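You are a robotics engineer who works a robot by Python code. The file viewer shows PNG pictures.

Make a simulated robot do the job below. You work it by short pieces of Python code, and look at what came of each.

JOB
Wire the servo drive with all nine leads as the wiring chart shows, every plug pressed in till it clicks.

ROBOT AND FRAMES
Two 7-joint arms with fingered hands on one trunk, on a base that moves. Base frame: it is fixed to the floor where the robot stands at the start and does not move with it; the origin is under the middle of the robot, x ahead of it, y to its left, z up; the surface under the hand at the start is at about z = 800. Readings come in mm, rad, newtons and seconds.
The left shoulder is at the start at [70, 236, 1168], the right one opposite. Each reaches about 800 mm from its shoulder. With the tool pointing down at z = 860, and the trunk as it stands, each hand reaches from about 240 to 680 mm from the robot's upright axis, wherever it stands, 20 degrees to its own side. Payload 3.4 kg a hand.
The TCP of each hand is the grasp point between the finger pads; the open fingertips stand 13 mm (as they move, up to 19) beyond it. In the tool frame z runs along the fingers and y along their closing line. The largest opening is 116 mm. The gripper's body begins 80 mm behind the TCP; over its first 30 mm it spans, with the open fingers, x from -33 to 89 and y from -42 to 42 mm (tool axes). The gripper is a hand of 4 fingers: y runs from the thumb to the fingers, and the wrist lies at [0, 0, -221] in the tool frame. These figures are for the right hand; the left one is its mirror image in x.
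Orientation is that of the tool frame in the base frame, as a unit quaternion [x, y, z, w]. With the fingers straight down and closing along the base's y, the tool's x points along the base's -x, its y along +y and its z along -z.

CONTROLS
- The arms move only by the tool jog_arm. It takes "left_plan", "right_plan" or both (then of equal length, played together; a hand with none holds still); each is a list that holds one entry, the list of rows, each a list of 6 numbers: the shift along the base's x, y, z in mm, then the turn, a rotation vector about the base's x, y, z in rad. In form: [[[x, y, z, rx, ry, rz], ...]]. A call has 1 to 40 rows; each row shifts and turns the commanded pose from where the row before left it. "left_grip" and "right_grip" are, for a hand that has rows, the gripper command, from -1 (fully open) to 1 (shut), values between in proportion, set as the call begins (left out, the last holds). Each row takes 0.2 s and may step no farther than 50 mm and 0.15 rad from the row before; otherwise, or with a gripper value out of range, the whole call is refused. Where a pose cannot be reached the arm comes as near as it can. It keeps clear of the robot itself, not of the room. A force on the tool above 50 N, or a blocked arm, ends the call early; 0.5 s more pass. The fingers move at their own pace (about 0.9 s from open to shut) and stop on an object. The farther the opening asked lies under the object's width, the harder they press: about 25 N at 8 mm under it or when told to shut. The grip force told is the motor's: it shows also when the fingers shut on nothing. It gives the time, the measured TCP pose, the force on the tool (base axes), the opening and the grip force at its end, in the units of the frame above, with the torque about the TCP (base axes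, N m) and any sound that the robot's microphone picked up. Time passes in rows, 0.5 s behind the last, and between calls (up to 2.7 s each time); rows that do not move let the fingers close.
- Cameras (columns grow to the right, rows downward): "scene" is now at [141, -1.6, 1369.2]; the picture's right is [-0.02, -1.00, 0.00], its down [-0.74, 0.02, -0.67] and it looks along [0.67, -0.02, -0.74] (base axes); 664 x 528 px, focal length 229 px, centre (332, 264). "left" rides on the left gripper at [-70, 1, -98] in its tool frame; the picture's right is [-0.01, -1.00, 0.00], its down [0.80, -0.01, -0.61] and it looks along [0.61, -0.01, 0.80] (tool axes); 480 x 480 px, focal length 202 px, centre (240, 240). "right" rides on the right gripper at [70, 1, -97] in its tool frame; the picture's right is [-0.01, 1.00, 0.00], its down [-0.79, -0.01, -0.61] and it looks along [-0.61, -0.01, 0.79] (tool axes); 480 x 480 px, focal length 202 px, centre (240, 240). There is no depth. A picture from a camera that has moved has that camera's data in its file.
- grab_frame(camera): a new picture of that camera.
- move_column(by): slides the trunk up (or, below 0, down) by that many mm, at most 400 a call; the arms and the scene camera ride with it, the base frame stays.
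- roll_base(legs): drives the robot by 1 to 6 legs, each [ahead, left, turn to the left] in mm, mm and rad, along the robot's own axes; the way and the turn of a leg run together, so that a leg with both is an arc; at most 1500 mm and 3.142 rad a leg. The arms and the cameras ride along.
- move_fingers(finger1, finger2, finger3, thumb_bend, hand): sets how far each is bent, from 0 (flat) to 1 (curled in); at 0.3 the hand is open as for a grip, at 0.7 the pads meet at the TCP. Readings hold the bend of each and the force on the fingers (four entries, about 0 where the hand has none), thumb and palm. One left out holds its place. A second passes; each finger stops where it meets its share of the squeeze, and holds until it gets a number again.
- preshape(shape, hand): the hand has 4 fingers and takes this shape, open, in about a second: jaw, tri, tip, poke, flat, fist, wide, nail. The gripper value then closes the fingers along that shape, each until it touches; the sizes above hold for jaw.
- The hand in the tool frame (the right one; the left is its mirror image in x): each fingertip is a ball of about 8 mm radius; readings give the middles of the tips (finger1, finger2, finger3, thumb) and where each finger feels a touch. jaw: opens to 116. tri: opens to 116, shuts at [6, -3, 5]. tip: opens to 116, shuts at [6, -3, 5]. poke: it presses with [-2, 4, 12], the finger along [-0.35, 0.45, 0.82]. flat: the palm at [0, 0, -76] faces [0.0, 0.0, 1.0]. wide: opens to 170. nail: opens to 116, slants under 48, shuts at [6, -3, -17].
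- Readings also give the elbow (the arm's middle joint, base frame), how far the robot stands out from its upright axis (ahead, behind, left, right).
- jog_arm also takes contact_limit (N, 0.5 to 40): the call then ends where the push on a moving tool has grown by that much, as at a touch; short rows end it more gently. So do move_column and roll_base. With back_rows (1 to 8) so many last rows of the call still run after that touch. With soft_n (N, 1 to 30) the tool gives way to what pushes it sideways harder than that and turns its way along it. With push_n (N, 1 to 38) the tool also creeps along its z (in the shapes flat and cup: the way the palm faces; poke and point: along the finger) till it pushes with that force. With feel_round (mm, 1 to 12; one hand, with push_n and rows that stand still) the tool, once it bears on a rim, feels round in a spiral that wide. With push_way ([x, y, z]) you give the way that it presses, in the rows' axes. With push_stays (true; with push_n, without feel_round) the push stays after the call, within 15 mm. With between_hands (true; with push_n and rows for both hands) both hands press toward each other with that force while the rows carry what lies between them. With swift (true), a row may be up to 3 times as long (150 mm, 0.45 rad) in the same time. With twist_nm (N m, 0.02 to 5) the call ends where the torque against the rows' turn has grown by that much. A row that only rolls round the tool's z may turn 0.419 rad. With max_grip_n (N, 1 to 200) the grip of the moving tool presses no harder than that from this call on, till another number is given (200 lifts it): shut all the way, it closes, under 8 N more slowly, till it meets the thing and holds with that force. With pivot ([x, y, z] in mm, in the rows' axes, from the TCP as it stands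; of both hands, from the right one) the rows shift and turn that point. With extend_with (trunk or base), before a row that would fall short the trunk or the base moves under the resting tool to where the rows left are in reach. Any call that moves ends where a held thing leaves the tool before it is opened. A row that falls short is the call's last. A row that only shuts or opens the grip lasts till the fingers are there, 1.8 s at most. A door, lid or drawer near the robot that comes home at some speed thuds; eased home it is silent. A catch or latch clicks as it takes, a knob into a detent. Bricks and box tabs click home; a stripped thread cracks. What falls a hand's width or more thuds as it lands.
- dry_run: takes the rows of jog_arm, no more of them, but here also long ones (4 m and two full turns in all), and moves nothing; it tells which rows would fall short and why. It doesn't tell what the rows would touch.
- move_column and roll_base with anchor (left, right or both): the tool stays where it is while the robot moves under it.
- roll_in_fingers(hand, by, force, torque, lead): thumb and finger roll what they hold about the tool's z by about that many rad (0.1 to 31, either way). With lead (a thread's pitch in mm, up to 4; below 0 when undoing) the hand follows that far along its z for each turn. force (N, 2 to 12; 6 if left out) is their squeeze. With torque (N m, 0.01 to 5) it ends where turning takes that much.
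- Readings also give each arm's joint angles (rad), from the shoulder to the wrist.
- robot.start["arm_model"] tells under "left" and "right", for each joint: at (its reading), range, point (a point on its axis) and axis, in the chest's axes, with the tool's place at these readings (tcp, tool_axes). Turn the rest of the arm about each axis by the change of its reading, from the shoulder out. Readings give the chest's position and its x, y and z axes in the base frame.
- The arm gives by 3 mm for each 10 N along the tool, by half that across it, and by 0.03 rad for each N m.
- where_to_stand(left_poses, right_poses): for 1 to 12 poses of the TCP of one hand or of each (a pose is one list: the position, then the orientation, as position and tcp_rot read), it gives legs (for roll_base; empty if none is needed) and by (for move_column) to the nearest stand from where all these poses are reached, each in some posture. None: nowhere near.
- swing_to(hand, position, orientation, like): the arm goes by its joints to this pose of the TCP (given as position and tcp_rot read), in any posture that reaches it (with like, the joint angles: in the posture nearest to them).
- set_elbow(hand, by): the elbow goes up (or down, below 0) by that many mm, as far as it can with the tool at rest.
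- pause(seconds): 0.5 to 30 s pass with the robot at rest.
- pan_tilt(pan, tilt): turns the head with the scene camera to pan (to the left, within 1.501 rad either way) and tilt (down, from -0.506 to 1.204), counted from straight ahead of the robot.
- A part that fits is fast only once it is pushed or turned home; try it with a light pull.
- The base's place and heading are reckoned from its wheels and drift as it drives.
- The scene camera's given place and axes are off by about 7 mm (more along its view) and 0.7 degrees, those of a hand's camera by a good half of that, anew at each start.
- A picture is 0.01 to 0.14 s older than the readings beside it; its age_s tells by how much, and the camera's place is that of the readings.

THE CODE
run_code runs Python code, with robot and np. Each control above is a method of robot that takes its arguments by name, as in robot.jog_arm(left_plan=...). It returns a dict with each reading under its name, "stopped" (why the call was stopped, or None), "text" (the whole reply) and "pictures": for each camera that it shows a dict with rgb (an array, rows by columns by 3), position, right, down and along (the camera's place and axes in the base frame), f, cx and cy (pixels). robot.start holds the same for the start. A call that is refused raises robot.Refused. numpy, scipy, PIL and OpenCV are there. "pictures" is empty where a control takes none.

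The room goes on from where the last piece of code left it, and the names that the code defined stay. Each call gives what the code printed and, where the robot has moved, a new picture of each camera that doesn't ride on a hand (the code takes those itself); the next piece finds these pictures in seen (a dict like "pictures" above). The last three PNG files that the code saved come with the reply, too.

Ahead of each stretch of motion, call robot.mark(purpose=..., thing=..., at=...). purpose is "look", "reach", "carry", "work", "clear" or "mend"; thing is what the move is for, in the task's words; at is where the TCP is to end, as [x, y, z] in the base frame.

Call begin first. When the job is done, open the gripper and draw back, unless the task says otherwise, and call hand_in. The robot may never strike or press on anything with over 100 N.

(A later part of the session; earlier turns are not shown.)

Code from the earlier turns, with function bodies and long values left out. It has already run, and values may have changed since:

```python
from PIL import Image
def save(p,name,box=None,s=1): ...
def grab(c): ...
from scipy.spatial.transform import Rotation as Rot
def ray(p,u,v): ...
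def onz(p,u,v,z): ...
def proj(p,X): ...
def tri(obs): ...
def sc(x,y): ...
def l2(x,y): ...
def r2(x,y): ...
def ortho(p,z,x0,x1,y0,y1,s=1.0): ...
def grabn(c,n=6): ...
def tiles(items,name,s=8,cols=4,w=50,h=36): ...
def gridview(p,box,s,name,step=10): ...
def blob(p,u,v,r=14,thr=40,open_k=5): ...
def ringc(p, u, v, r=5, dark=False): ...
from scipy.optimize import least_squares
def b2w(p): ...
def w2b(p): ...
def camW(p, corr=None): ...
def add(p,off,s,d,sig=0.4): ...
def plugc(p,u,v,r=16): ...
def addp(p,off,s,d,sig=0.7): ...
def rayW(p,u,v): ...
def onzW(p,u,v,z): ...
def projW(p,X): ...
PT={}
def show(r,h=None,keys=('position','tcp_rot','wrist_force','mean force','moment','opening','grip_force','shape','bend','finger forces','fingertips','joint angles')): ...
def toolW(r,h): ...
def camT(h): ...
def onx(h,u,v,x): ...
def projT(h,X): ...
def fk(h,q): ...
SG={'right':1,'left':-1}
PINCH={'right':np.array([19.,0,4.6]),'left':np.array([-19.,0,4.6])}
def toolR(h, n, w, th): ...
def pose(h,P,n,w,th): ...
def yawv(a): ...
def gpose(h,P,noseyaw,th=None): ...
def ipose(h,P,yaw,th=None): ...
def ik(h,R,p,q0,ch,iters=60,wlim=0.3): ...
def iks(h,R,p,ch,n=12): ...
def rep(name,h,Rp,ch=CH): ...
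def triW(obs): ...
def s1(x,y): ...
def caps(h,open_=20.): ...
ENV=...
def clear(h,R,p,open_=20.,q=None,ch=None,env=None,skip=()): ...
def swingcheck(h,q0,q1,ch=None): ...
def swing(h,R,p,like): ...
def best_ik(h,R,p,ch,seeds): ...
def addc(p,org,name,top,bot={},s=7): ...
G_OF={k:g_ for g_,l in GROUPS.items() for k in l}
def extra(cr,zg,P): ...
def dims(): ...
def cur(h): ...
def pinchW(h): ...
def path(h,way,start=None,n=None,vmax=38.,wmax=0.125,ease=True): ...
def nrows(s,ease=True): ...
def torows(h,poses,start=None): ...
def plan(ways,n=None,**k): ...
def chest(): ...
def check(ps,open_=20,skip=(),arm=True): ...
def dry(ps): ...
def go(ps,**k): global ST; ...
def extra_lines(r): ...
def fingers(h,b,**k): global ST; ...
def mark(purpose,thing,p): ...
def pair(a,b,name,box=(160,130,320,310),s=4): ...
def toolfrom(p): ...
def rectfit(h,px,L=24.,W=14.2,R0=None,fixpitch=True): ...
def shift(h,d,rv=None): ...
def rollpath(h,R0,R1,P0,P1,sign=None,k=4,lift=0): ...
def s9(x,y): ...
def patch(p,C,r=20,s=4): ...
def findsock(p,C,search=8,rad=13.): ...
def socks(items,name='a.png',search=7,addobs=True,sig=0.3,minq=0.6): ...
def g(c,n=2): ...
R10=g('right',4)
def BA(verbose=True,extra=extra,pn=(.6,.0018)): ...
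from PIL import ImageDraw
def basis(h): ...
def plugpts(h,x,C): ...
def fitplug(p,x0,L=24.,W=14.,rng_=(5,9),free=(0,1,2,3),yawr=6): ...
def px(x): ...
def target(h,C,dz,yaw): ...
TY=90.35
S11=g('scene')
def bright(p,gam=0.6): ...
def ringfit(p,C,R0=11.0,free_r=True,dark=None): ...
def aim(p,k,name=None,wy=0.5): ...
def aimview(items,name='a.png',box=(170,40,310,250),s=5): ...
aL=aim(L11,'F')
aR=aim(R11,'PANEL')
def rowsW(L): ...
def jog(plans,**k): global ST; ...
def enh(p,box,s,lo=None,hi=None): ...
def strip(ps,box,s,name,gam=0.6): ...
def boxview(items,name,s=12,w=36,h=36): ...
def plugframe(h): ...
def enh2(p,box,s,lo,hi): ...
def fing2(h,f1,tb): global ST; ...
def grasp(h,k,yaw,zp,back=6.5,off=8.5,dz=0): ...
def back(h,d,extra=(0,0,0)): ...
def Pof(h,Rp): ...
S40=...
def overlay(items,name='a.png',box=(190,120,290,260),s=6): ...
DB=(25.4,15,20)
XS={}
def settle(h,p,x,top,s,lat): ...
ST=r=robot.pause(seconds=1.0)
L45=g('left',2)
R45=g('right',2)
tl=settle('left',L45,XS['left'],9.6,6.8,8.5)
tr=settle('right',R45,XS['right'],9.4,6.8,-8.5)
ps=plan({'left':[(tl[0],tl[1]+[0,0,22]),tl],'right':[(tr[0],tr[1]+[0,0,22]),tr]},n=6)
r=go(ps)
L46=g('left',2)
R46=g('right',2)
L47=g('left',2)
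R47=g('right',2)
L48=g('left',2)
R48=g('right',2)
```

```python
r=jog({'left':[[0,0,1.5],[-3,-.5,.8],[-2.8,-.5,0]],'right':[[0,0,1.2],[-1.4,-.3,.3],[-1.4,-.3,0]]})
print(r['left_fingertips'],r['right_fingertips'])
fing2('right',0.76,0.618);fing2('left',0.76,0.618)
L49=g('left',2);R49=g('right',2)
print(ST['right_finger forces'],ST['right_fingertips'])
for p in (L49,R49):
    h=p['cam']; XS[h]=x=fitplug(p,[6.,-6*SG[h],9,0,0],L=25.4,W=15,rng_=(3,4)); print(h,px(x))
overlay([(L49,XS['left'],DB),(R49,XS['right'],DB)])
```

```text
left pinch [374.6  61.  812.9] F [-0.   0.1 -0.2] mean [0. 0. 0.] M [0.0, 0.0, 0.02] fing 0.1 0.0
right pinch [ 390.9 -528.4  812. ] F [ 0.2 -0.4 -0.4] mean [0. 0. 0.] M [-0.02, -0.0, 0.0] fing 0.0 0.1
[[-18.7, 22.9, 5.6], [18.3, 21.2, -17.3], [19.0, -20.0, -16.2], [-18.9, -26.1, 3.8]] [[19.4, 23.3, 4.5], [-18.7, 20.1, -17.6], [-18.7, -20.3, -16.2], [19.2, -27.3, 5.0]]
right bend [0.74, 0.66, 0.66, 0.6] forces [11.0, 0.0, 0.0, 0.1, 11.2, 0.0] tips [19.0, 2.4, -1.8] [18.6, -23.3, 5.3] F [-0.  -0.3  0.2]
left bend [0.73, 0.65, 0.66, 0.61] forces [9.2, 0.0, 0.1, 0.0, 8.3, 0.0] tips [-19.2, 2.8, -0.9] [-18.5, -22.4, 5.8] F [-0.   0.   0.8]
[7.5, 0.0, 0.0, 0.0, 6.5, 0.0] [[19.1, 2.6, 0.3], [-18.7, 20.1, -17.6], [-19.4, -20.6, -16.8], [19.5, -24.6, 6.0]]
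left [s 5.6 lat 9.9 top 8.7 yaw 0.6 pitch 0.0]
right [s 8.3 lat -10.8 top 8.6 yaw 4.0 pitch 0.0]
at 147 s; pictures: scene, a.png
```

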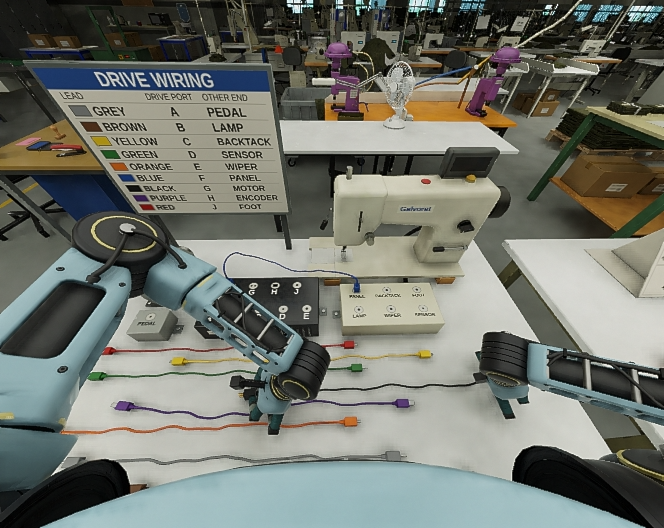

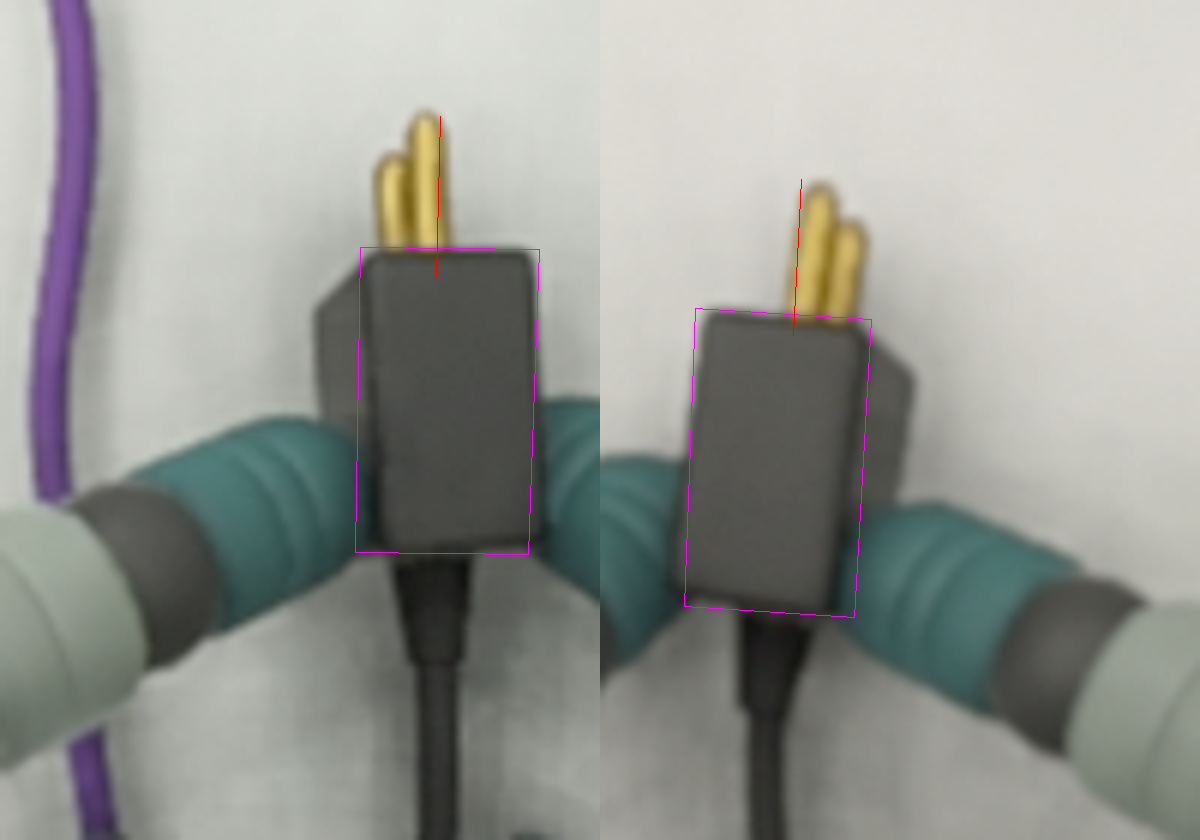

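```python
mark('carry','black lead',pinchW('right')+[10,10,30])
r=jog({'left':[[1,0,8],[4,-1,14],[3,-1,8]],'right':[[2,1,8],[5,4,14],[3,3,8]]})
fing2('right',None,0.67);fing2('left',None,0.67)
L50=g('left',2);R50=g('right',2)
print(ST['right_finger forces'],ST['right_fingertips'])
for p in (L50,R50):
    h=p['cam']; XS[h]=x=fitplug(p,[6.,-2*SG[h],9,0,0],L=25.4,W=15,rng_=(3,5)); print(h,px(x))
overlay([(L50,XS['left'],DB),(R50,XS['right'],DB)])
```

```text
left pinch [381.4  58.9 843.3] F [ 0.4 -0.4  0. ] mean [0. 0. 0.] M [-0.01, 0.01, -0.01] fing 9.1 9.1
right pinch [ 401.9 -522.6  841.5] F [-0.9  0.   0.1] mean [0. 0. 0.] M [-0.02, 0.03, 0.0] fing 12.2 12.1
right bend [0.73, 0.66, 0.66, 0.67] forces [8.6, 0.0, 0.0, 0.1, 8.6, 0.1] tips [19.3, 2.6, -0.2] [19.8, -21.8, 9.2] F [ 0.2 -0.   0. ]
left bend [0.72, 0.65, 0.66, 0.65] forces [11.1, 0.1, 0.0, 0.1, 11.2, 0.0] tips [-19.0, 4.8, 1.1] [-18.7, -20.3, 7.2] F [ 0.2 -0.3 -0.2]
[8.7, 0.0, 0.0, 0.0, 8.4, 0.0] [[19.3, 2.6, -0.2], [-18.7, 20.1, -17.6], [-19.4, -20.6, -16.8], [19.8, -21.8, 9.2]]
left [s 6.6 lat 7.3 top 6.9 yaw 0.1 pitch 0.0]
right [s 9.2 lat -8.6 top 5.3 yaw 4.7 pitch 0.0]
at 150 s; pictures: scene, a.png
```

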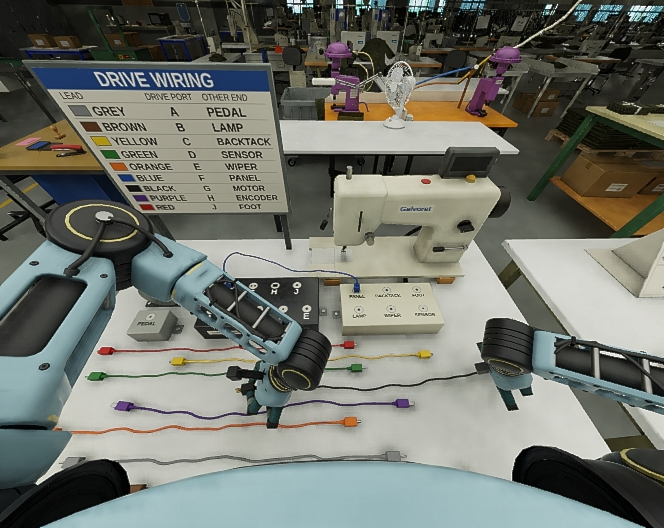

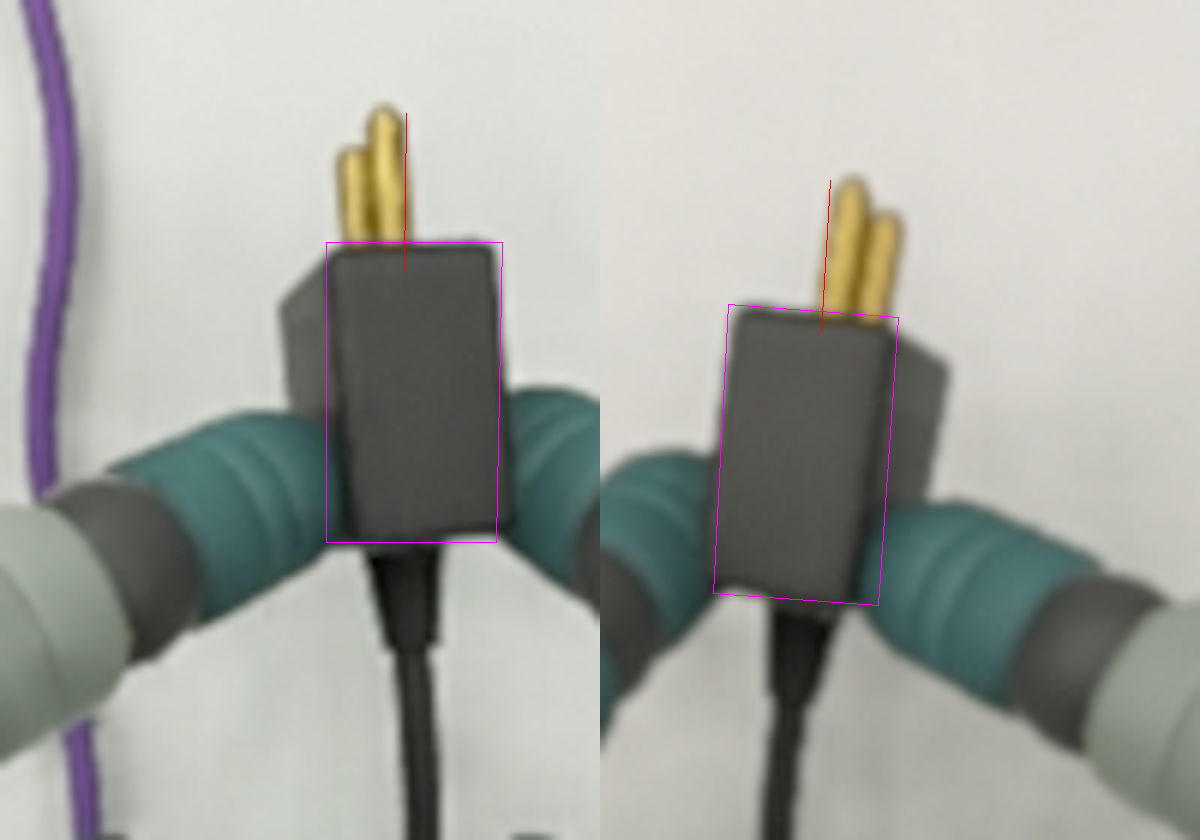

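```python
mark('mend','black lead, both plugs',pinchW('right')+[0,-6,-29])
r=jog({'left':[[0,1,-12],[1,1,-12],[1,0,-5]],'right':[[-2,-3,-12],[-2,-3,-11],[0,-1,-4.5]]})
fing2('right',0.6,0.6);fing2('left',0.6,0.6)
ST=r=robot.pause(seconds=0.5)
L51=g('left',2);R51=g('right',2)
print(ST['left_fingertips'],ST['right_fingertips'])
for p in (L51,R51):
    h=p['cam']; XS[h]=x=fitplug(p,[7.,-4*SG[h],8,0,0],L=25.4,W=15,rng_=(3,6),yawr=9); print(h,px(x),(toolfrom(p)[1]+toolfrom(p)[0]@PINCH[h]))
overlay([(L51,XS['left'],DB),(R51,XS['right'],DB)])
```

```text
left pinch [382.4  60.7 814.5] F [-0.4  0.4  3.7] mean [0. 0. 0.] M [0.03, -0.07, 0.01] fing 11.9 11.0
right pinch [ 397.7 -527.5  815.2] F [-0.3  1.   1.1] mean [0. 0. 0.] M [-0.0, -0.03, -0.03] fing 8.7 8.4
right bend [0.6, 0.66, 0.66, 0.6] forces [0.1, 0.0, 0.1, 0.0, 0.2, 0.0] tips [19.3, 22.0, 4.1] [19.3, -24.1, 5.1] F [0.1 0.2 0.3]
left bend [0.6, 0.65, 0.66, 0.59] forces [0.1, 0.1, 0.1, 0.1, 0.0, 0.1] tips [-19.2, 21.7, 3.8] [-19.3, -24.6, 5.1] F [-0.2 -0.1  0.9]
[[-18.3, 22.6, 4.7], [18.3, 21.2, -17.3], [19.2, -21.0, -17.2], [-18.9, -23.0, 5.0]] [[20.0, 23.3, 5.0], [-18.7, 20.1, -17.6], [-19.4, -20.6, -16.8], [18.8, -22.7, 5.1]]
left [s 6.1 lat 5.1 top 8.8 yaw -0.5 pitch 0.0] [383.2  60.5 813.1]
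right [s 8.4 lat -6.3 top 6.8 yaw 0.5 pitch 0.0] [ 397.5 -528.5  814.3]
at 154 s; pictures: scene, a.png
```

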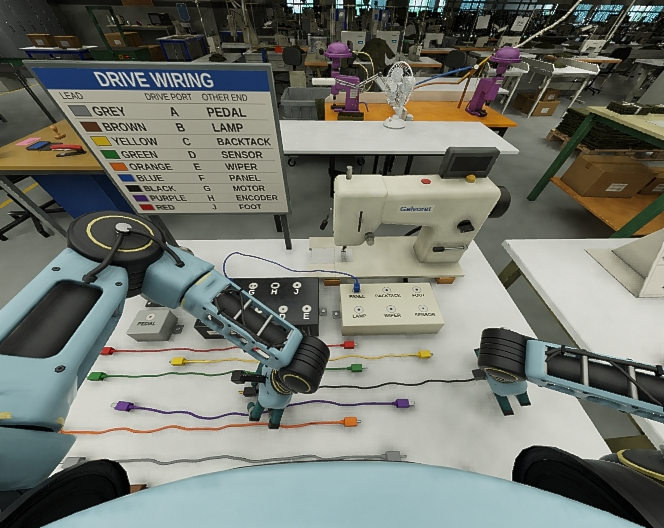

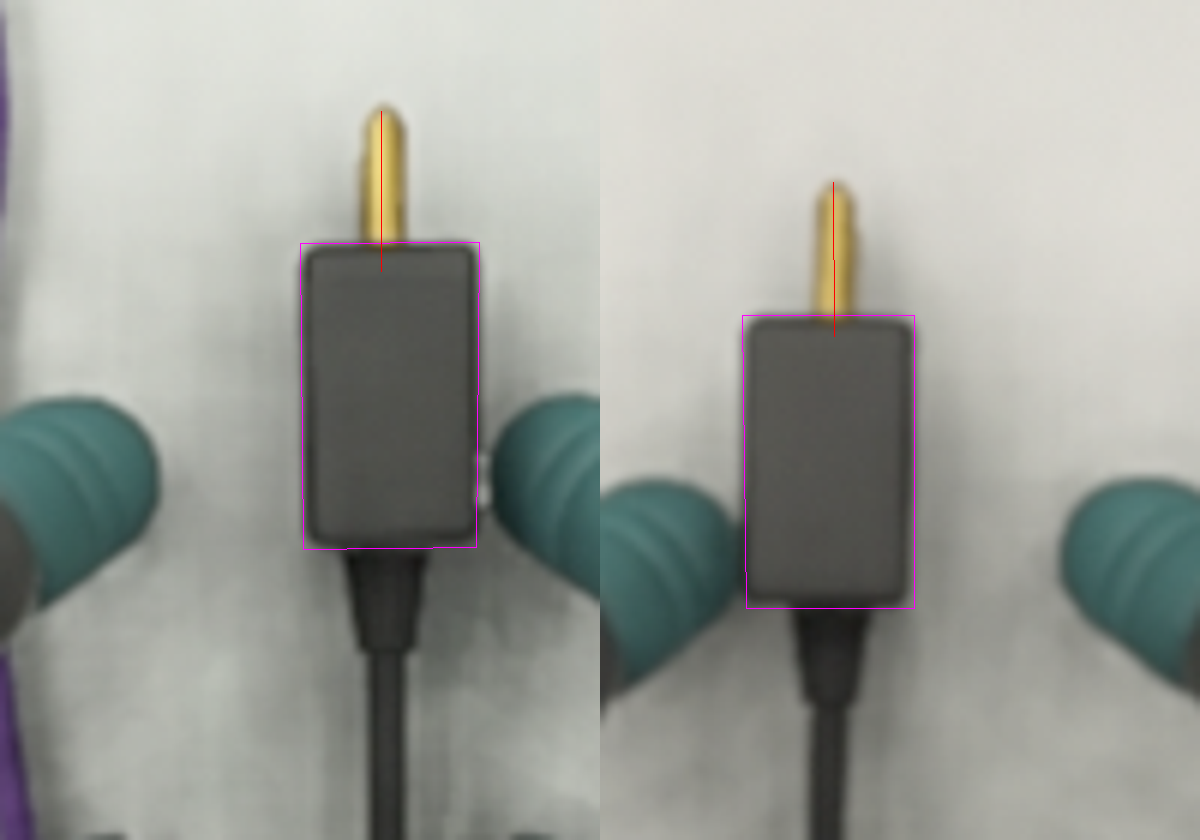

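```python
for h in XS: XS[h][3]=0
ps=plan({'left':[settle('left',L51,XS['left'],9.6,6.3,0)],'right':[settle('right',R51,XS['right'],9.4,6.5,0)]},n=2)
r=go(ps)
fing2('right',0.695,0.695);fing2('left',0.695,0.695)
L52=g('left',2);R52=g('right',2)
print(ST['right_finger forces'],ST['right_fingertips'])
for p in (L52,R52):
    h=p['cam']; XS[h]=x=fitplug(p,[6.5,0,9,0,0],L=25.4,W=15,rng_=(3,5)); print(h,px(x),(toolfrom(p)[1]+toolfrom(p)[0]@PINCH[h]))
overlay([(L52,XS['left'],DB),(R52,XS['right'],DB)])
```

```text
left pinch [387.9  62.3 811.8] err [-0.4  1.9  0.2] [-0. -0.  0.] F [ 0.5 -0.9  0.6] q [1.59, 0.23, -2.2, 2.15, 1.43, -1.53, -1.17]
right pinch [ 403.8 -528.4  811.4] err [ 0.5  1.2 -0.6] [0. 0. 0.] F [ 0.8 -0.2  0.4] q [0.39, 1.54, -1.1, 2.39, 0.69, -1.57, -2.12]
right bend [0.63, 0.66, 0.66, 0.69] forces [13.2, 0.1, 0.0, 0.0, 9.2, 0.0] tips [20.5, 16.7, 7.5] [17.4, -9.4, 5.5] F [-0.3  0.6  2. ]
left bend [0.63, 0.65, 0.66, 0.7] forces [11.7, 0.0, 0.1, 0.1, 9.3, 0.0] tips [-18.7, 17.6, 7.1] [-19.0, -8.3, 4.7] F [ 0.3 -0.   1.4]
[13.8, 0.1, 0.0, 0.0, 9.4, 0.1] [[19.2, 18.9, 7.5], [-18.7, 20.1, -17.6], [-19.4, -20.6, -16.8], [18.0, -8.0, 4.7]]
left [s 7.5 lat -5.4 top 9.1 yaw -1.4 pitch 0.0] [391.4  61.9 811.9]
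right [s 6.6 lat 5.0 top 8.7 yaw -2.2 pitch 0.0] [ 404.4 -528.5  813.2]
at 157 s; pictures: scene, a.png
```

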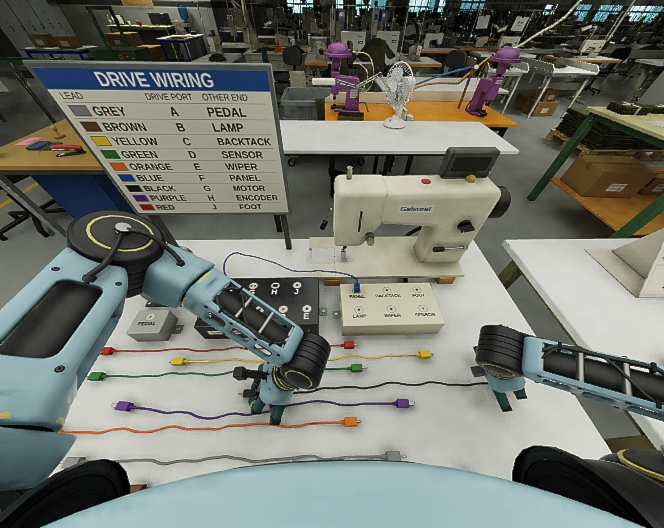

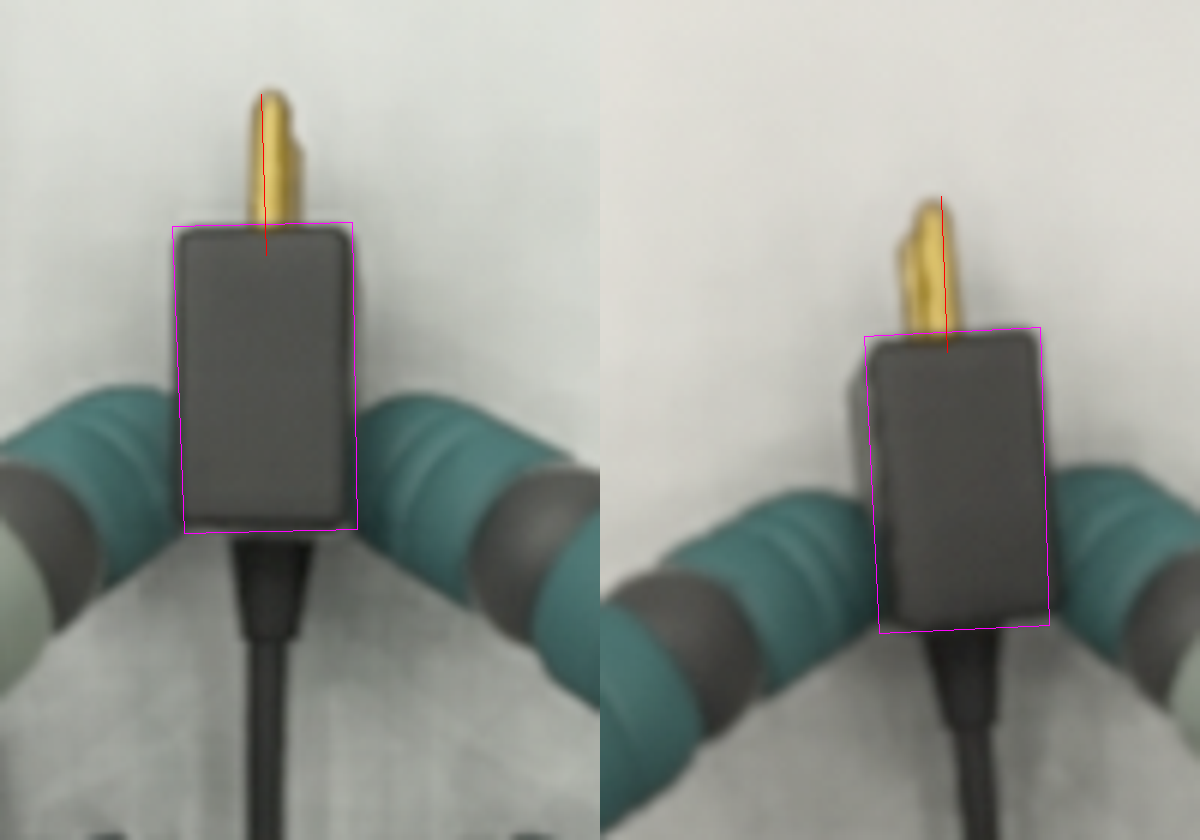

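```python
def caps(h,open_=20.):
    s=SG[h]; L=[]
    def seg(a,b,ra,rb,name,n=4):
        for t in np.linspace(0,1,n): L.append((np.array(a)*(1-t)+np.array(b)*t,ra*(1-t)+rb*t,name))
    ty=open_/2+8; ky=44.5+(open_-20)*0.16
    for g_ in (1,-1):
        seg((19,g_*ty,4.6),(19,g_*(ty+9),-14),8,9,'tip');seg((19,g_*(ty+9),-14),(19,g_*ky,-38),9,11,'fing');seg((19,g_*ky,-38),(19,g_*27,-80),11,14,'prox')
        seg((-19,g_*20,-17),(-19,g_*62,-47),8,11,'spare',5);seg((-19,g_*62,-47),(-19,g_*27,-80),11,14,'spare')
    for x in (-15,15):
        for y in (-24,24): seg((x,y,-94),(x,y,-120),18,18,'palm',2)
    seg((0,0,-150),(0,0,-221),42,52,'wrist')
    c=(82,0,-102) if h=='right' else (77,0,-105)
    seg(c,(33,0,-125),13,9,'cam')
    P=np.array([l[0] for l in L],float);P[:,0]*=s
    return P,np.array([l[1] for l in L]),[l[2] for l in L]
def plugpts(h,x,C):
    ro=x[5] if len(x)>5 else 0.
    Rr=Rot.from_rotvec([0,0,x[3]]).as_matrix()@Rot.from_rotvec([0,x[4],0]).as_matrix()@Rot.from_rotvec([ro,0,0]).as_matrix()
    return (np.asarray(C,float)@Rr.T+x[:3])@basis(h).T+PINCH[h]
def fitmarks(h,marks,x0,off,s,pri=(1.0,.03)):
    C=np.array([m[0] for m in marks],float); U=np.array([m[1] for m in marks],float)/s+off
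    def f(x):
        e=(projT(h,plugpts(h,x,C))-U); e[np.isnan(e)]=0
        return np.concatenate([e.ravel()/.4,[(x[2]-x0[2])/pri[0],(x[4]-x0[4])/pri[1]]])
    r_=least_squares(f,x0); print(h,px(r_.x),'roll %.1f'%np.degrees(r_.x[5]),'res',np.abs(r_.fun[:-2]).max().round(1)*.4); return r_.x
nan=np.nan
def blackmarks(c,p1,p2):
    L,W=25.4,15
    return [((L/2,-W/2,0),c[0]),((L/2,W/2,0),c[1]),((-L/2,W/2,0),c[2]),((-L/2,-W/2,0),c[3]),((L/2+10,0,-5.25),(p1,nan)),((L/2+8,0,-14.75),(p2,nan))]
xl=fitmarks('left',blackmarks([(173,228),(351,223),(353,528),(177,531)],272,285),[7.5,-5.4,9,0,0,0],[190,120],6)
xr=fitmarks('right',blackmarks([(265,340),(439,329),(462,618),(287,631)],335,316),[6.6,5,8.7,0,0,0],[190,120],6)
INH={'left':xl,'right':xr};DIM={'left':DB,'right':DB}
ENV['pF']=([629,152,869],[645,168,905]);ENV['pPANEL']=([616,-192,859],[632,-176,895])
tl=target('left',PT['MOTOR'],14+16,TY);tr=target('right',PT['G'],14+16,TY)
print(Pof('left',tl),Pof('right',tr),tl[0][:,2].round(2),tr[0][:,2].round(2))
ul=shift('left',[3,0,45]);ur=shift('right',[22,14,35])
wl=[ul]+rollpath('left',ul[0],tl[0],Pof('left',ul),[680,385,1050],sign=1,lift=70)+[tl]
wr=[ur]+rollpath('right',ur[0],tr[0],Pof('right',ur),[622,-10,1000],lift=50)+[tr]
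def plan2(ways,segs,**k):
    """ways: per hand list of stages (lists of poses); both hands pass each stage end together"""
    out={h:[] for h in ways}
    for i,n in enumerate(segs):
        for h in ways:
            st=out[h][-1] if out[h] else cur(h)
            out[h]+=path(h,ways[h][i],start=st,n=n,ease=False,**k)
    return out
def smooth(ps,it=1):
    for h in ps:
        for _ in range(it):
            W=[cur(h)]+ps[h]+[ps[h][-1]]
            W=[W[0]]+W
            P=np.array([Pof(h,x) for x in W]); Rs=Rot.from_matrix([x[0] for x in W]); o=[]
            for i in range(1,len(W)):
                j=min(i+1,len(W)-1); R=Rs[[i-1,i,j]].mean(weights=[.25,.5,.25]).as_matrix(); p=.25*P[i-1]+.5*P[i]+.25*P[j]; o.append((R,p-R@PINCH[h]))
            ps[h]=o
    return ps
def spans(ps): print('span',[round(np.linalg.norm(Pof('left',a)-Pof('right',b))) for a,b in zip(ps['left'],ps['right'])][::2])
def steps(ps):
    for h,p in ps.items():
        r_=np.array(torows(h,p)); print(h,len(p),'max step %.1f turn %.3f'%(np.linalg.norm(r_[:,:3],axis=1).max(),np.linalg.norm(r_[:,3:],axis=1).max()))
ps=smooth(plan2({'left':[wl[:1],wl[1:-1],wl[-1:]],'right':[wr[:1],wr[1:-1],wr[-1:]]},[2,22,5]))
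steps(ps);spans(ps);check(ps);r=dry(ps)
```

```text
left [s 7.6 lat -5.7 top 8.8 yaw -0.1 pitch 1.0] roll 6.6 res 0.36000000000000004
right [s 6.8 lat 5.5 top 8.1 yaw -4.2 pitch 1.4] roll -8.4 res 0.7200000000000001
[663.6 393.6 979.1] [641.4  99.1 918.1] [ 0.1  0.8 -0.5] [-0.2  0.8 -0.5]
left 31 max step 29.0 turn 0.139
right 31 max step 27.6 turn 0.074
span [588, 577, 564, 551, 538, 524, 508, 492, 475, 457, 439, 420, 400, 362, 321, 302]
left 31 rows; clearance (10.7, 'table', 'spare', 0) margin 0.13 err 0.0 [1.79, 0.95, -2.04, 1.57, 0.8, -1.79, 0.49]
right 31 rows; clearance (1.4, 'head', 'arm', 28) margin 0.09 err 0.0 [1.11, -0.1, -1.09, 0.82, 1.8, -1.08, -2.68]
every row is in reach
left fingertips at the last pose, as now bent (base frame): [[993.0, 411.0, 977.0], [996.0, 409.0, 1022.0], [956.0, 421.0, 1022.0], [968.0, 416.0, 978.0]]
right fingertips at the last pose, as now bent (base frame): [[883.0, 130.0, 918.0], [884.0, 127.0, 964.0], [925.0, 127.0, 960.0], [909.0, 126.0, 919.0]]
at 157 s; pictures: scene
```

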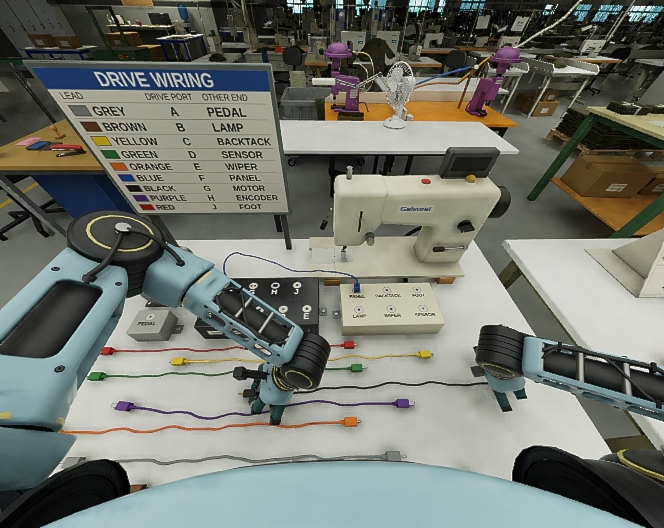

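```python
def onxW(p,u,v,x):
    o,d=rayW(p,u,v); return o+d*(x-o[0])/d[0]
for u,v in ((100+845/3.6,200+20/3.6),(100+846/3.6,200+160/3.6)): print(onxW(S40,u,v,728))
print(onxW(S11,100+778/3.3,150+130/3.3,728),onxW(S11,100+778/3.3,150+300/3.3,728))
print(onxW(R10,(1212-960)/2,215/2,728),onxW(R10,(1232-960)/2,400/2,728))
ENV['head']=([726,-560,880],[850,-135,1110])
wr=[ur]+rollpath('right',ur[0],tr[0],Pof('right',ur),[595,20,985],lift=50)+[tr]
ps=smooth(plan2({'left':[wl[:1],wl[1:-1],wl[-1:]],'right':[wr[:1],wr[1:-1],wr[-1:]]},[2,22,5]))
steps(ps);spans(ps);check(ps)
tf=target('right',PT['G'],0,TY); q,e,el=ik('right',*tf,[1.11,-.1,-1.09,.82,1.8,-1.08,-2.68],chest()); print(q.round(2).tolist(),e,clear('right',*tf,20,q,chest(),env={k:v for k,v in ENV.items() if k!='drive'}),clear('right',*tf,20,q,chest()))
r=dry(ps)
```

```text
[ 728.  -123.9 1067.3]
[ 728.  -127.7  938.6]
[ 728.  -124.5 1109.3] [ 728.  -128.9  951.5]
[ 728.  -134.8  934.7] [ 728.  -132.8 1009.7]
left 31 max step 29.0 turn 0.139
right 31 max step 27.6 turn 0.074
span [588, 577, 561, 546, 529, 512, 495, 476, 457, 438, 418, 399, 379, 348, 317, 302]
left 31 rows; clearance (10.7, 'table', 'spare', 0) margin 0.13 err 0.0 [1.79, 0.95, -2.04, 1.57, 0.8, -1.79, 0.49]
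right 31 rows; clearance (8.2, 'table', 'spare', 0) margin 0.09 err 0.0 [1.11, -0.1, -1.1, 0.82, 1.82, -1.08, -2.68]
[1.07, -0.14, -1.09, 0.74, 1.81, -1.07, -2.77] 0.06484789448169868 (17.6, 'head', 'arm') (7.0, 'drive', 'cam')
every row is in reach
left fingertips at the last pose, as now bent (base frame): [[993.0, 411.0, 977.0], [996.0, 409.0, 1022.0], [956.0, 421.0, 1022.0], [968.0, 416.0, 978.0]]
right fingertips at the last pose, as now bent (base frame): [[883.0, 130.0, 918.0], [884.0, 127.0, 964.0], [925.0, 127.0, 960.0], [909.0, 126.0, 919.0]]
at 157 s; pictures: scene
```

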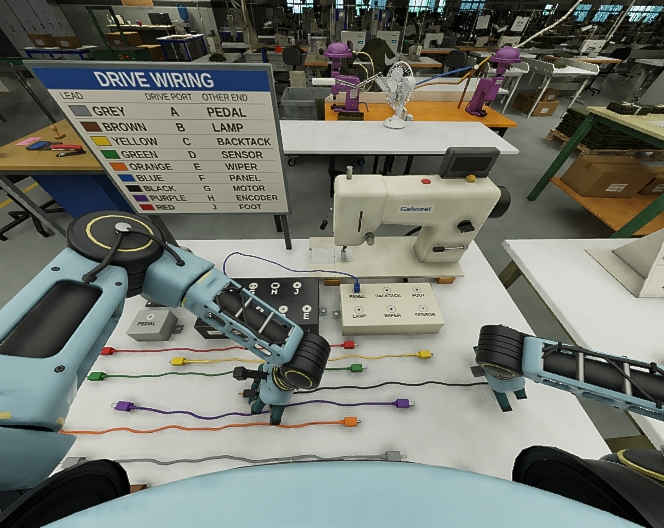

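```python
ENV['head']=([726,-560,880],[850,-127,1110])
def half(h,f=.5):
    x=INH[h].copy(); keep=INH[h]
    L,W,H=DIM[h]; o0=plugpts(h,keep,[L/2+12,0,-H/2])
    x[3]*=f;x[5]*=f;x[4]=0
    x[:3]+=basis(h).T@(o0-plugpts(h,x,[L/2+12,0,-H/2])); return x
def target2(h,C,dz,yaw,f=.5):
    keep=INH[h]; INH[h]=half(h,f); t=target(h,C,dz,yaw); INH[h]=keep; return t
tl=target2('left',PT['MOTOR'],30,TY,.7);tr=target2('right',PT['G'],30,TY,.45)
wl=[ul]+rollpath('left',ul[0],tl[0],Pof('left',ul),[680,385,1050],sign=1,lift=70)+[tl]
wr=[ur]+rollpath('right',ur[0],tr[0],Pof('right',ur),[600,20,985],lift=50)+[tr]
ps=smooth(plan2({'left':[wl[:1],wl[1:-1],wl[-1:]],'right':[wr[:1],wr[1:-1],wr[-1:]]},[2,22,5]))
steps(ps);check(ps,skip=(('table','spare'),('table','tip')))
mark('carry','black lead to MOTOR and G',tr[1])
r=go(ps)
L53=g('left',4);R53=g('right',4);S53=g('scene')
pair(bright(L53),bright(R53),'a.png',(170,40,310,250),5)
save(S53,'b.png',(60,150,480,380),3.3)
show(ST,keys=('finger forces','fingertips'))
```

```text
left 31 max step 29.0 turn 0.140
right 31 max step 27.7 turn 0.075
left 31 rows; clearance (26.3, 'table', 'fing', 0) margin 0.13 err 0.0 [1.8, 0.92, -2.07, 1.54, 0.82, -1.8, 0.52]
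right 31 rows; clearance (23.7, 'table', 'fing', 0) margin 0.08 err 0.0 [1.07, -0.0, -1.15, 1.02, 1.78, -0.93, -2.57]
left pinch [661.8 394.9 977.9] err [-1.7  2.1 -1.3] [-0.1 -0.   0.2] F [ 0.1 -0.7 -0.2] q [1.92, 0.88, -2.24, 1.56, 0.92, -1.76, 0.59]
right pinch [639.2  96.8 918.3] err [-1.  -1.1  0.2] [ 0.1 -0.1 -0. ] F [ 0.7  0.3 -0.5] q [0.91, -0.06, -0.88, 1.08, 1.47, -1.08, -2.54]
time: 165.1
left_finger forces: [7.9, 0.0, 0.1, 0.0, 8.1, 0.1]
left_fingertips: [[-19.2, 20.4, 8.4], [18.3, 21.2, -17.3], [19.2, -21.0, -17.2], [-19.5, -5.8, 3.4]]
right_finger forces: [7.9, 0.0, 0.1, 0.0, 7.9, 0.0]
right_fingertips: [[19.1, 20.3, 7.9], [-18.7, 20.1, -17.6], [-19.4, -20.6, -16.8], [17.8, -7.5, 3.2]]
left joints allow a turn about the tool's z of: [3.665, -2.618]
right joints allow a turn about the tool's z of: [5.585, -0.349]
at 165 s; pictures: scene, a.png, b.png
```

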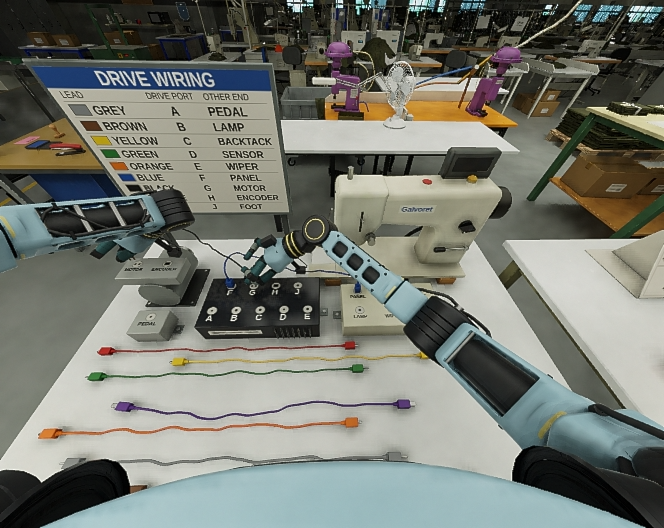

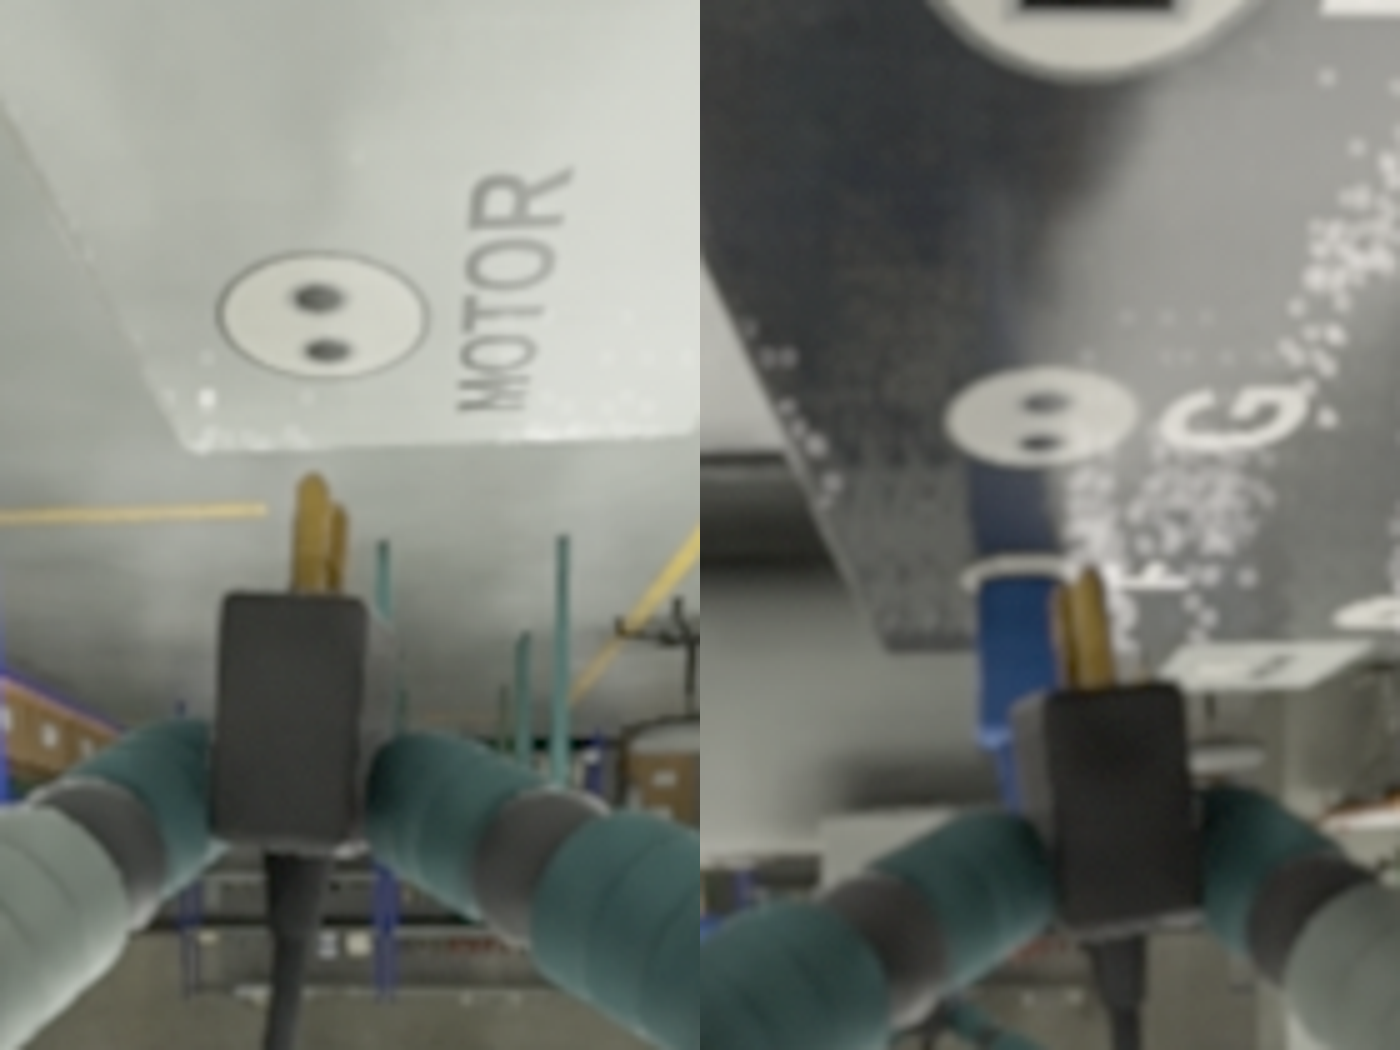

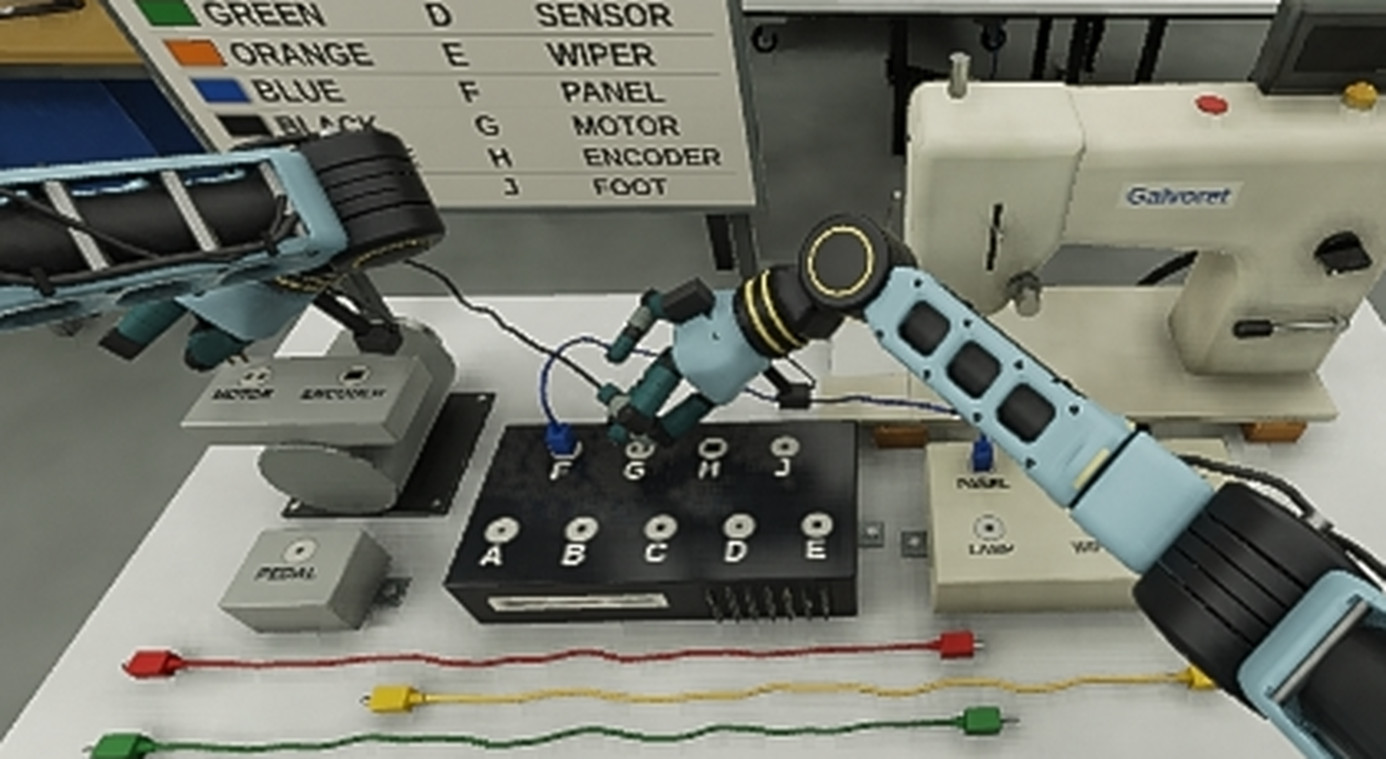

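```python
def pin_n(h,x,v,wd,off=120,s=6):
    f=lambda n:projT(h,plugpts(h,x,[n,0,wd]))[1]-(off+v/s)
    return least_squares(f,26).x[0]
print(pin_n('left',[6.1,5.1,8.0,0,0],103,-5.25),pin_n('right',[8.4,-6.3,6.8,0,0],181,-5.25),pin_n('left',[4.9,8.2,10.3,0,0],113,-5.25),pin_n('right',[7.8,-9.5,9.8,0,0],179,-5.25))
PN=26.0
def blackmarks(c,p1,p2,t1,t2):
    L,W=25.4,15
    return [((L/2,-W/2,0),c[0]),((L/2,W/2,0),c[1]),((-L/2,W/2,0),c[2]),((-L/2,-W/2,0),c[3]),((L/2+7,0,-5.25),(p1,nan)),((L/2+9,0,-14.75),(p2,nan)),((PN,0,-5.25),(nan,t1)),((PN,0,-14.75),(nan,t2))]
xl=fitmarks('left',blackmarks([(221,592),(368,596),(357,843),(212,838)],311,331,472,503),INH['left']*[1,1,1,1,0,1],[170,40],5,(1,.06))
xr=fitmarks('right',blackmarks([(347,692),(485,679),(501,912),(361,928)],391,368,565,584),INH['right']*[1,1,1,1,0,1],[170,40],5,(1,.06))
INH={'left':xl,'right':xr}
def aim(p,k,wy=0.6,R0=None):
    h=p['cam']; dark=G_OF[k]!='drive'; C,rad=ringfit(p,PT[k],dark=dark)
    R0=R0 or (11.2 if dark else 10.95)
    o,_=rayW(p,0,0); C2=o+(C-o)*R0/rad
    Rt,t=toolfrom(p); Rp,o=plugframe(h); face=t+Rt@o; n=Rt@Rp[:,0]; w=Rt@Rp[:,2]
    tip=face+13*n
    print(h,k,'ring',C,'r %.2f'%rad,'by size',C2,'map',PT[k],'\n   tip',tip,'lean',np.degrees(n[:2]),'yaw %.1f'%np.degrees(np.arctan2(-w[1],-w[0])),'pinch',t+Rt@PINCH[h])
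    return C2-tip,C,rad,tip
def aimview(items,name='a.png',box=(170,40,310,250),s=5):
    w=s*(box[2]-box[0]); im=Image.new('RGB',(w*len(items),s*(box[3]-box[1])))
    for i,(p,(off,C,rad,tip)) in enumerate(items):
        t=Image.fromarray(bright(p)['rgb']).crop(box).resize((w,im.height),Image.BICUBIC); d=ImageDraw.Draw(t); h=p['cam']; x=INH[h];L,W,H=DIM[h]
        f=lambda Cc:[tuple(v) for v in (projT(h,plugpts(h,x,Cc))-box[:2])*s]
        fw=lambda Cc:[tuple(v) for v in (projW(p,Cc)-box[:2])*s]
        d.line(f([[L/2,-W/2,0],[L/2,W/2,0],[-L/2,W/2,0],[-L/2,-W/2,0],[L/2,-W/2,0]]),fill=(255,0,255))
        for g_ in (-1,1): d.line(f([[L/2,g_*W/2,0],[L/2,g_*W/2,-H],[-L/2,g_*W/2,-H]]),fill=(120,0,120))
        for wd in ((-5.25,-14.75) if H>18 else (-H/2,)): d.line(f([[L/2,0,wd],[PN,0,wd]]),fill=(255,0,0))
        a=np.linspace(0,2*np.pi,40); d.line(fw(C+rad*np.stack([np.cos(a),np.sin(a),0*a],1)),fill=(0,255,0))
        q=np.array([tip[0],tip[1],C[2]]); d.line(fw([q-[2,0,0],q+[2,0,0]]),fill=(255,0,0)); d.line(fw([q-[0,2,0],q+[0,2,0]]),fill=(255,0,0))
        im.paste(t,(i*w,0))
    im.save(name)
aL=aim(L53,'MOTOR');aR=aim(R53,'G')
aimview([(L53,aL),(R53,aR)])
for p,pts in ((L53,[(318,297),(327,350)]),(R53,[(343,402),(340,442)])):
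    k='MOTOR' if p is L53 else 'G'; a,b=[onzW(p,170+u/5,40+v/5,PT[k][2]) for u,v in pts]; print(a,b,np.linalg.norm(a-b),np.degrees(np.arctan2(*(b-a)[1::-1])))
```

```text
Traceback (most recent call last):
  File "code82", line 5, in <module>
    print(pin_n('left',[6.1,5.1,8.0,0,0],103,-5.25),pin_n('right',[8.4,-6.3,6.8,0,0],181,-5.25),pin_n('left',[4.9,8.2,10.3,0,0],113,-5.25),pin_n('right',[7.8,-9.5,9.8,0,0],179,-5.25))
          ~~~~~^^^^^^^^^^^^^^^^^^^^^^^^^^^^^^^^^^^^
  File "code82", line 4, in pin_n
    return least_squares(f,26).x[0]
           ~~~~~~~~~~~~~^^^^^^
  File "code82", line 3, in <lambda>
    f=lambda n:projT(h,plugpts(h,x,[n,0,wd]))[1]-(off+v/s)
                       ~~~~~~~^^^^^^^^^^^^^^
  File "code79", line 20, in plugpts
    return (np.asarray(C,float)@Rr.T+x[:3])@basis(h).T+PINCH[h]
            ~~~~~~~~~~^^^^^^^^^
ValueError: setting an array element with a sequence. The requested array has an inhomogeneous shape after 1 dimensions. The detected shape was (3,) + inhomogeneous part.
at 165 s; pictures: none, as the robot has not moved
```

```python
def pin_n(h,x,v,wd,off=120,s=6):
    f=lambda n:projT(h,plugpts(h,x,[n[0],0,wd]))[1]-(off+v/s)
    return least_squares(f,26).x[0]
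pn=[pin_n('left',[6.1,5.1,8.0,0,0],103,-5.25),pin_n('right',[8.4,-6.3,6.8,0,0],181,-5.25),pin_n('left',[4.9,8.2,10.3,0,0],113,-5.25),pin_n('right',[7.8,-9.5,9.8,0,0],179,-5.25)]
print(pn); PN=np.mean(pn)
def blackmarks(c,p1,p2,t1,t2):
    L,W=25.4,15
    return [((L/2,-W/2,0),c[0]),((L/2,W/2,0),c[1]),((-L/2,W/2,0),c[2]),((-L/2,-W/2,0),c[3]),((L/2+7,0,-5.25),(p1,nan)),((L/2+9,0,-14.75),(p2,nan)),((PN,0,-5.25),(nan,t1)),((PN,0,-14.75),(nan,t2))]
xl=fitmarks('left',blackmarks([(221,592),(368,596),(357,843),(212,838)],311,331,472,503),INH['left']*[1,1,1,1,0,1],[170,40],5,(1,.06))
xr=fitmarks('right',blackmarks([(347,692),(485,679),(501,912),(361,928)],391,368,565,584),INH['right']*[1,1,1,1,0,1],[170,40],5,(1,.06))
INH={'left':xl,'right':xr}
def aim(p,k,wy=0.6,R0=None):
    h=p['cam']; dark=G_OF[k]!='drive'; C,rad=ringfit(p,PT[k],dark=dark)
    R0=R0 or (11.2 if dark else 10.95)
    o,_=rayW(p,0,0); C2=o+(C-o)*R0/rad
    Rt,t=toolfrom(p); Rp,o=plugframe(h); face=t+Rt@o; n=Rt@Rp[:,0]; w=Rt@Rp[:,2]
    tip=face+13*n
    print(h,k,'ring',C,'r %.2f'%rad,'by size',C2,'map',PT[k],'\n   tip',tip,'lean',np.degrees(n[:2]),'yaw %.1f'%np.degrees(np.arctan2(-w[1],-w[0])),'pinch',t+Rt@PINCH[h])
    return C2-tip,C,rad,tip
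def aimview(items,name='a.png',box=(170,40,310,250),s=5):
    w=s*(box[2]-box[0]); im=Image.new('RGB',(w*len(items),s*(box[3]-box[1])))
    for i,(p,(off,C,rad,tip)) in enumerate(items):
        t=Image.fromarray(bright(p)['rgb']).crop(box).resize((w,im.height),Image.BICUBIC); d=ImageDraw.Draw(t); h=p['cam']; x=INH[h];L,W,H=DIM[h]
        f=lambda Cc:[tuple(v) for v in (projT(h,plugpts(h,x,Cc))-box[:2])*s]
        fw=lambda Cc:[tuple(v) for v in (projW(p,Cc)-box[:2])*s]
        d.line(f([[L/2,-W/2,0],[L/2,W/2,0],[-L/2,W/2,0],[-L/2,-W/2,0],[L/2,-W/2,0]]),fill=(255,0,255))
        for g_ in (-1,1): d.line(f([[L/2,g_*W/2,0],[L/2,g_*W/2,-H],[-L/2,g_*W/2,-H]]),fill=(120,0,120))
        for wd in ((-5.25,-14.75) if H>18 else (-H/2,)): d.line(f([[L/2,0,wd],[PN,0,wd]]),fill=(255,0,0))
        a=np.linspace(0,2*np.pi,40); d.line(fw(C+rad*np.stack([np.cos(a),np.sin(a),0*a],1)),fill=(0,255,0))
        q=np.array([tip[0],tip[1],C[2]]); d.line(fw([q-[2,0,0],q+[2,0,0]]),fill=(255,0,0)); d.line(fw([q-[0,2,0],q+[0,2,0]]),fill=(255,0,0))
        im.paste(t,(i*w,0))
    im.save(name)
aL=aim(L53,'MOTOR');aR=aim(R53,'G')
aimview([(L53,aL),(R53,aR)])
for p,pts in ((L53,[(318,297),(327,350)]),(R53,[(343,402),(340,442)])):
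    k='MOTOR' if p is L53 else 'G'; a,b=[onzW(p,170+u/5,40+v/5,PT[k][2]) for u,v in pts]; print(a,b,np.linalg.norm(a-b),np.degrees(np.arctan2(*(b-a)[1::-1])))
```

```text
[np.float64(25.958098086531045), np.float64(25.439586439934324), np.float64(25.5118211537849), np.float64(25.33789759908192)]
left [s 7.5 lat -8.8 top 7.6 yaw 3.3 pitch -2.0] roll 10.5 res 0.9199999999999999
right [s 6.4 lat 7.8 top 6.0 yaw -4.9 pitch -3.8] roll -13.7 res 1.2000000000000002
left MOTOR ring [668.2 392.1 929. ] r 11.09 by size [668.3 393.2 928.4] map [668.2 394.1 929. ] 
   tip [668.8 396.4 943.5] lean [-3.5 -1.9] yaw 96.6 pinch [663.2 395.5 976.9]
right G ring [637.4  98.8 869.3] r 10.84 by size [637.3 100.  868.8] map [636.7 100.  869.3] 
   tip [634.3  97.4 885.8] lean [ 3.4 -3.6] yaw 80.1 pinch [638.6  95.7 918.1]
[668.3 387.4 929. ] [668.4 397.5 929. ] 10.131872014704737 89.62920593391608
[637.7  94.1 869.3] [637.4 104.1 869.3] 9.989918829955492 91.58200431292924
at 165 s; pictures: a.png
```

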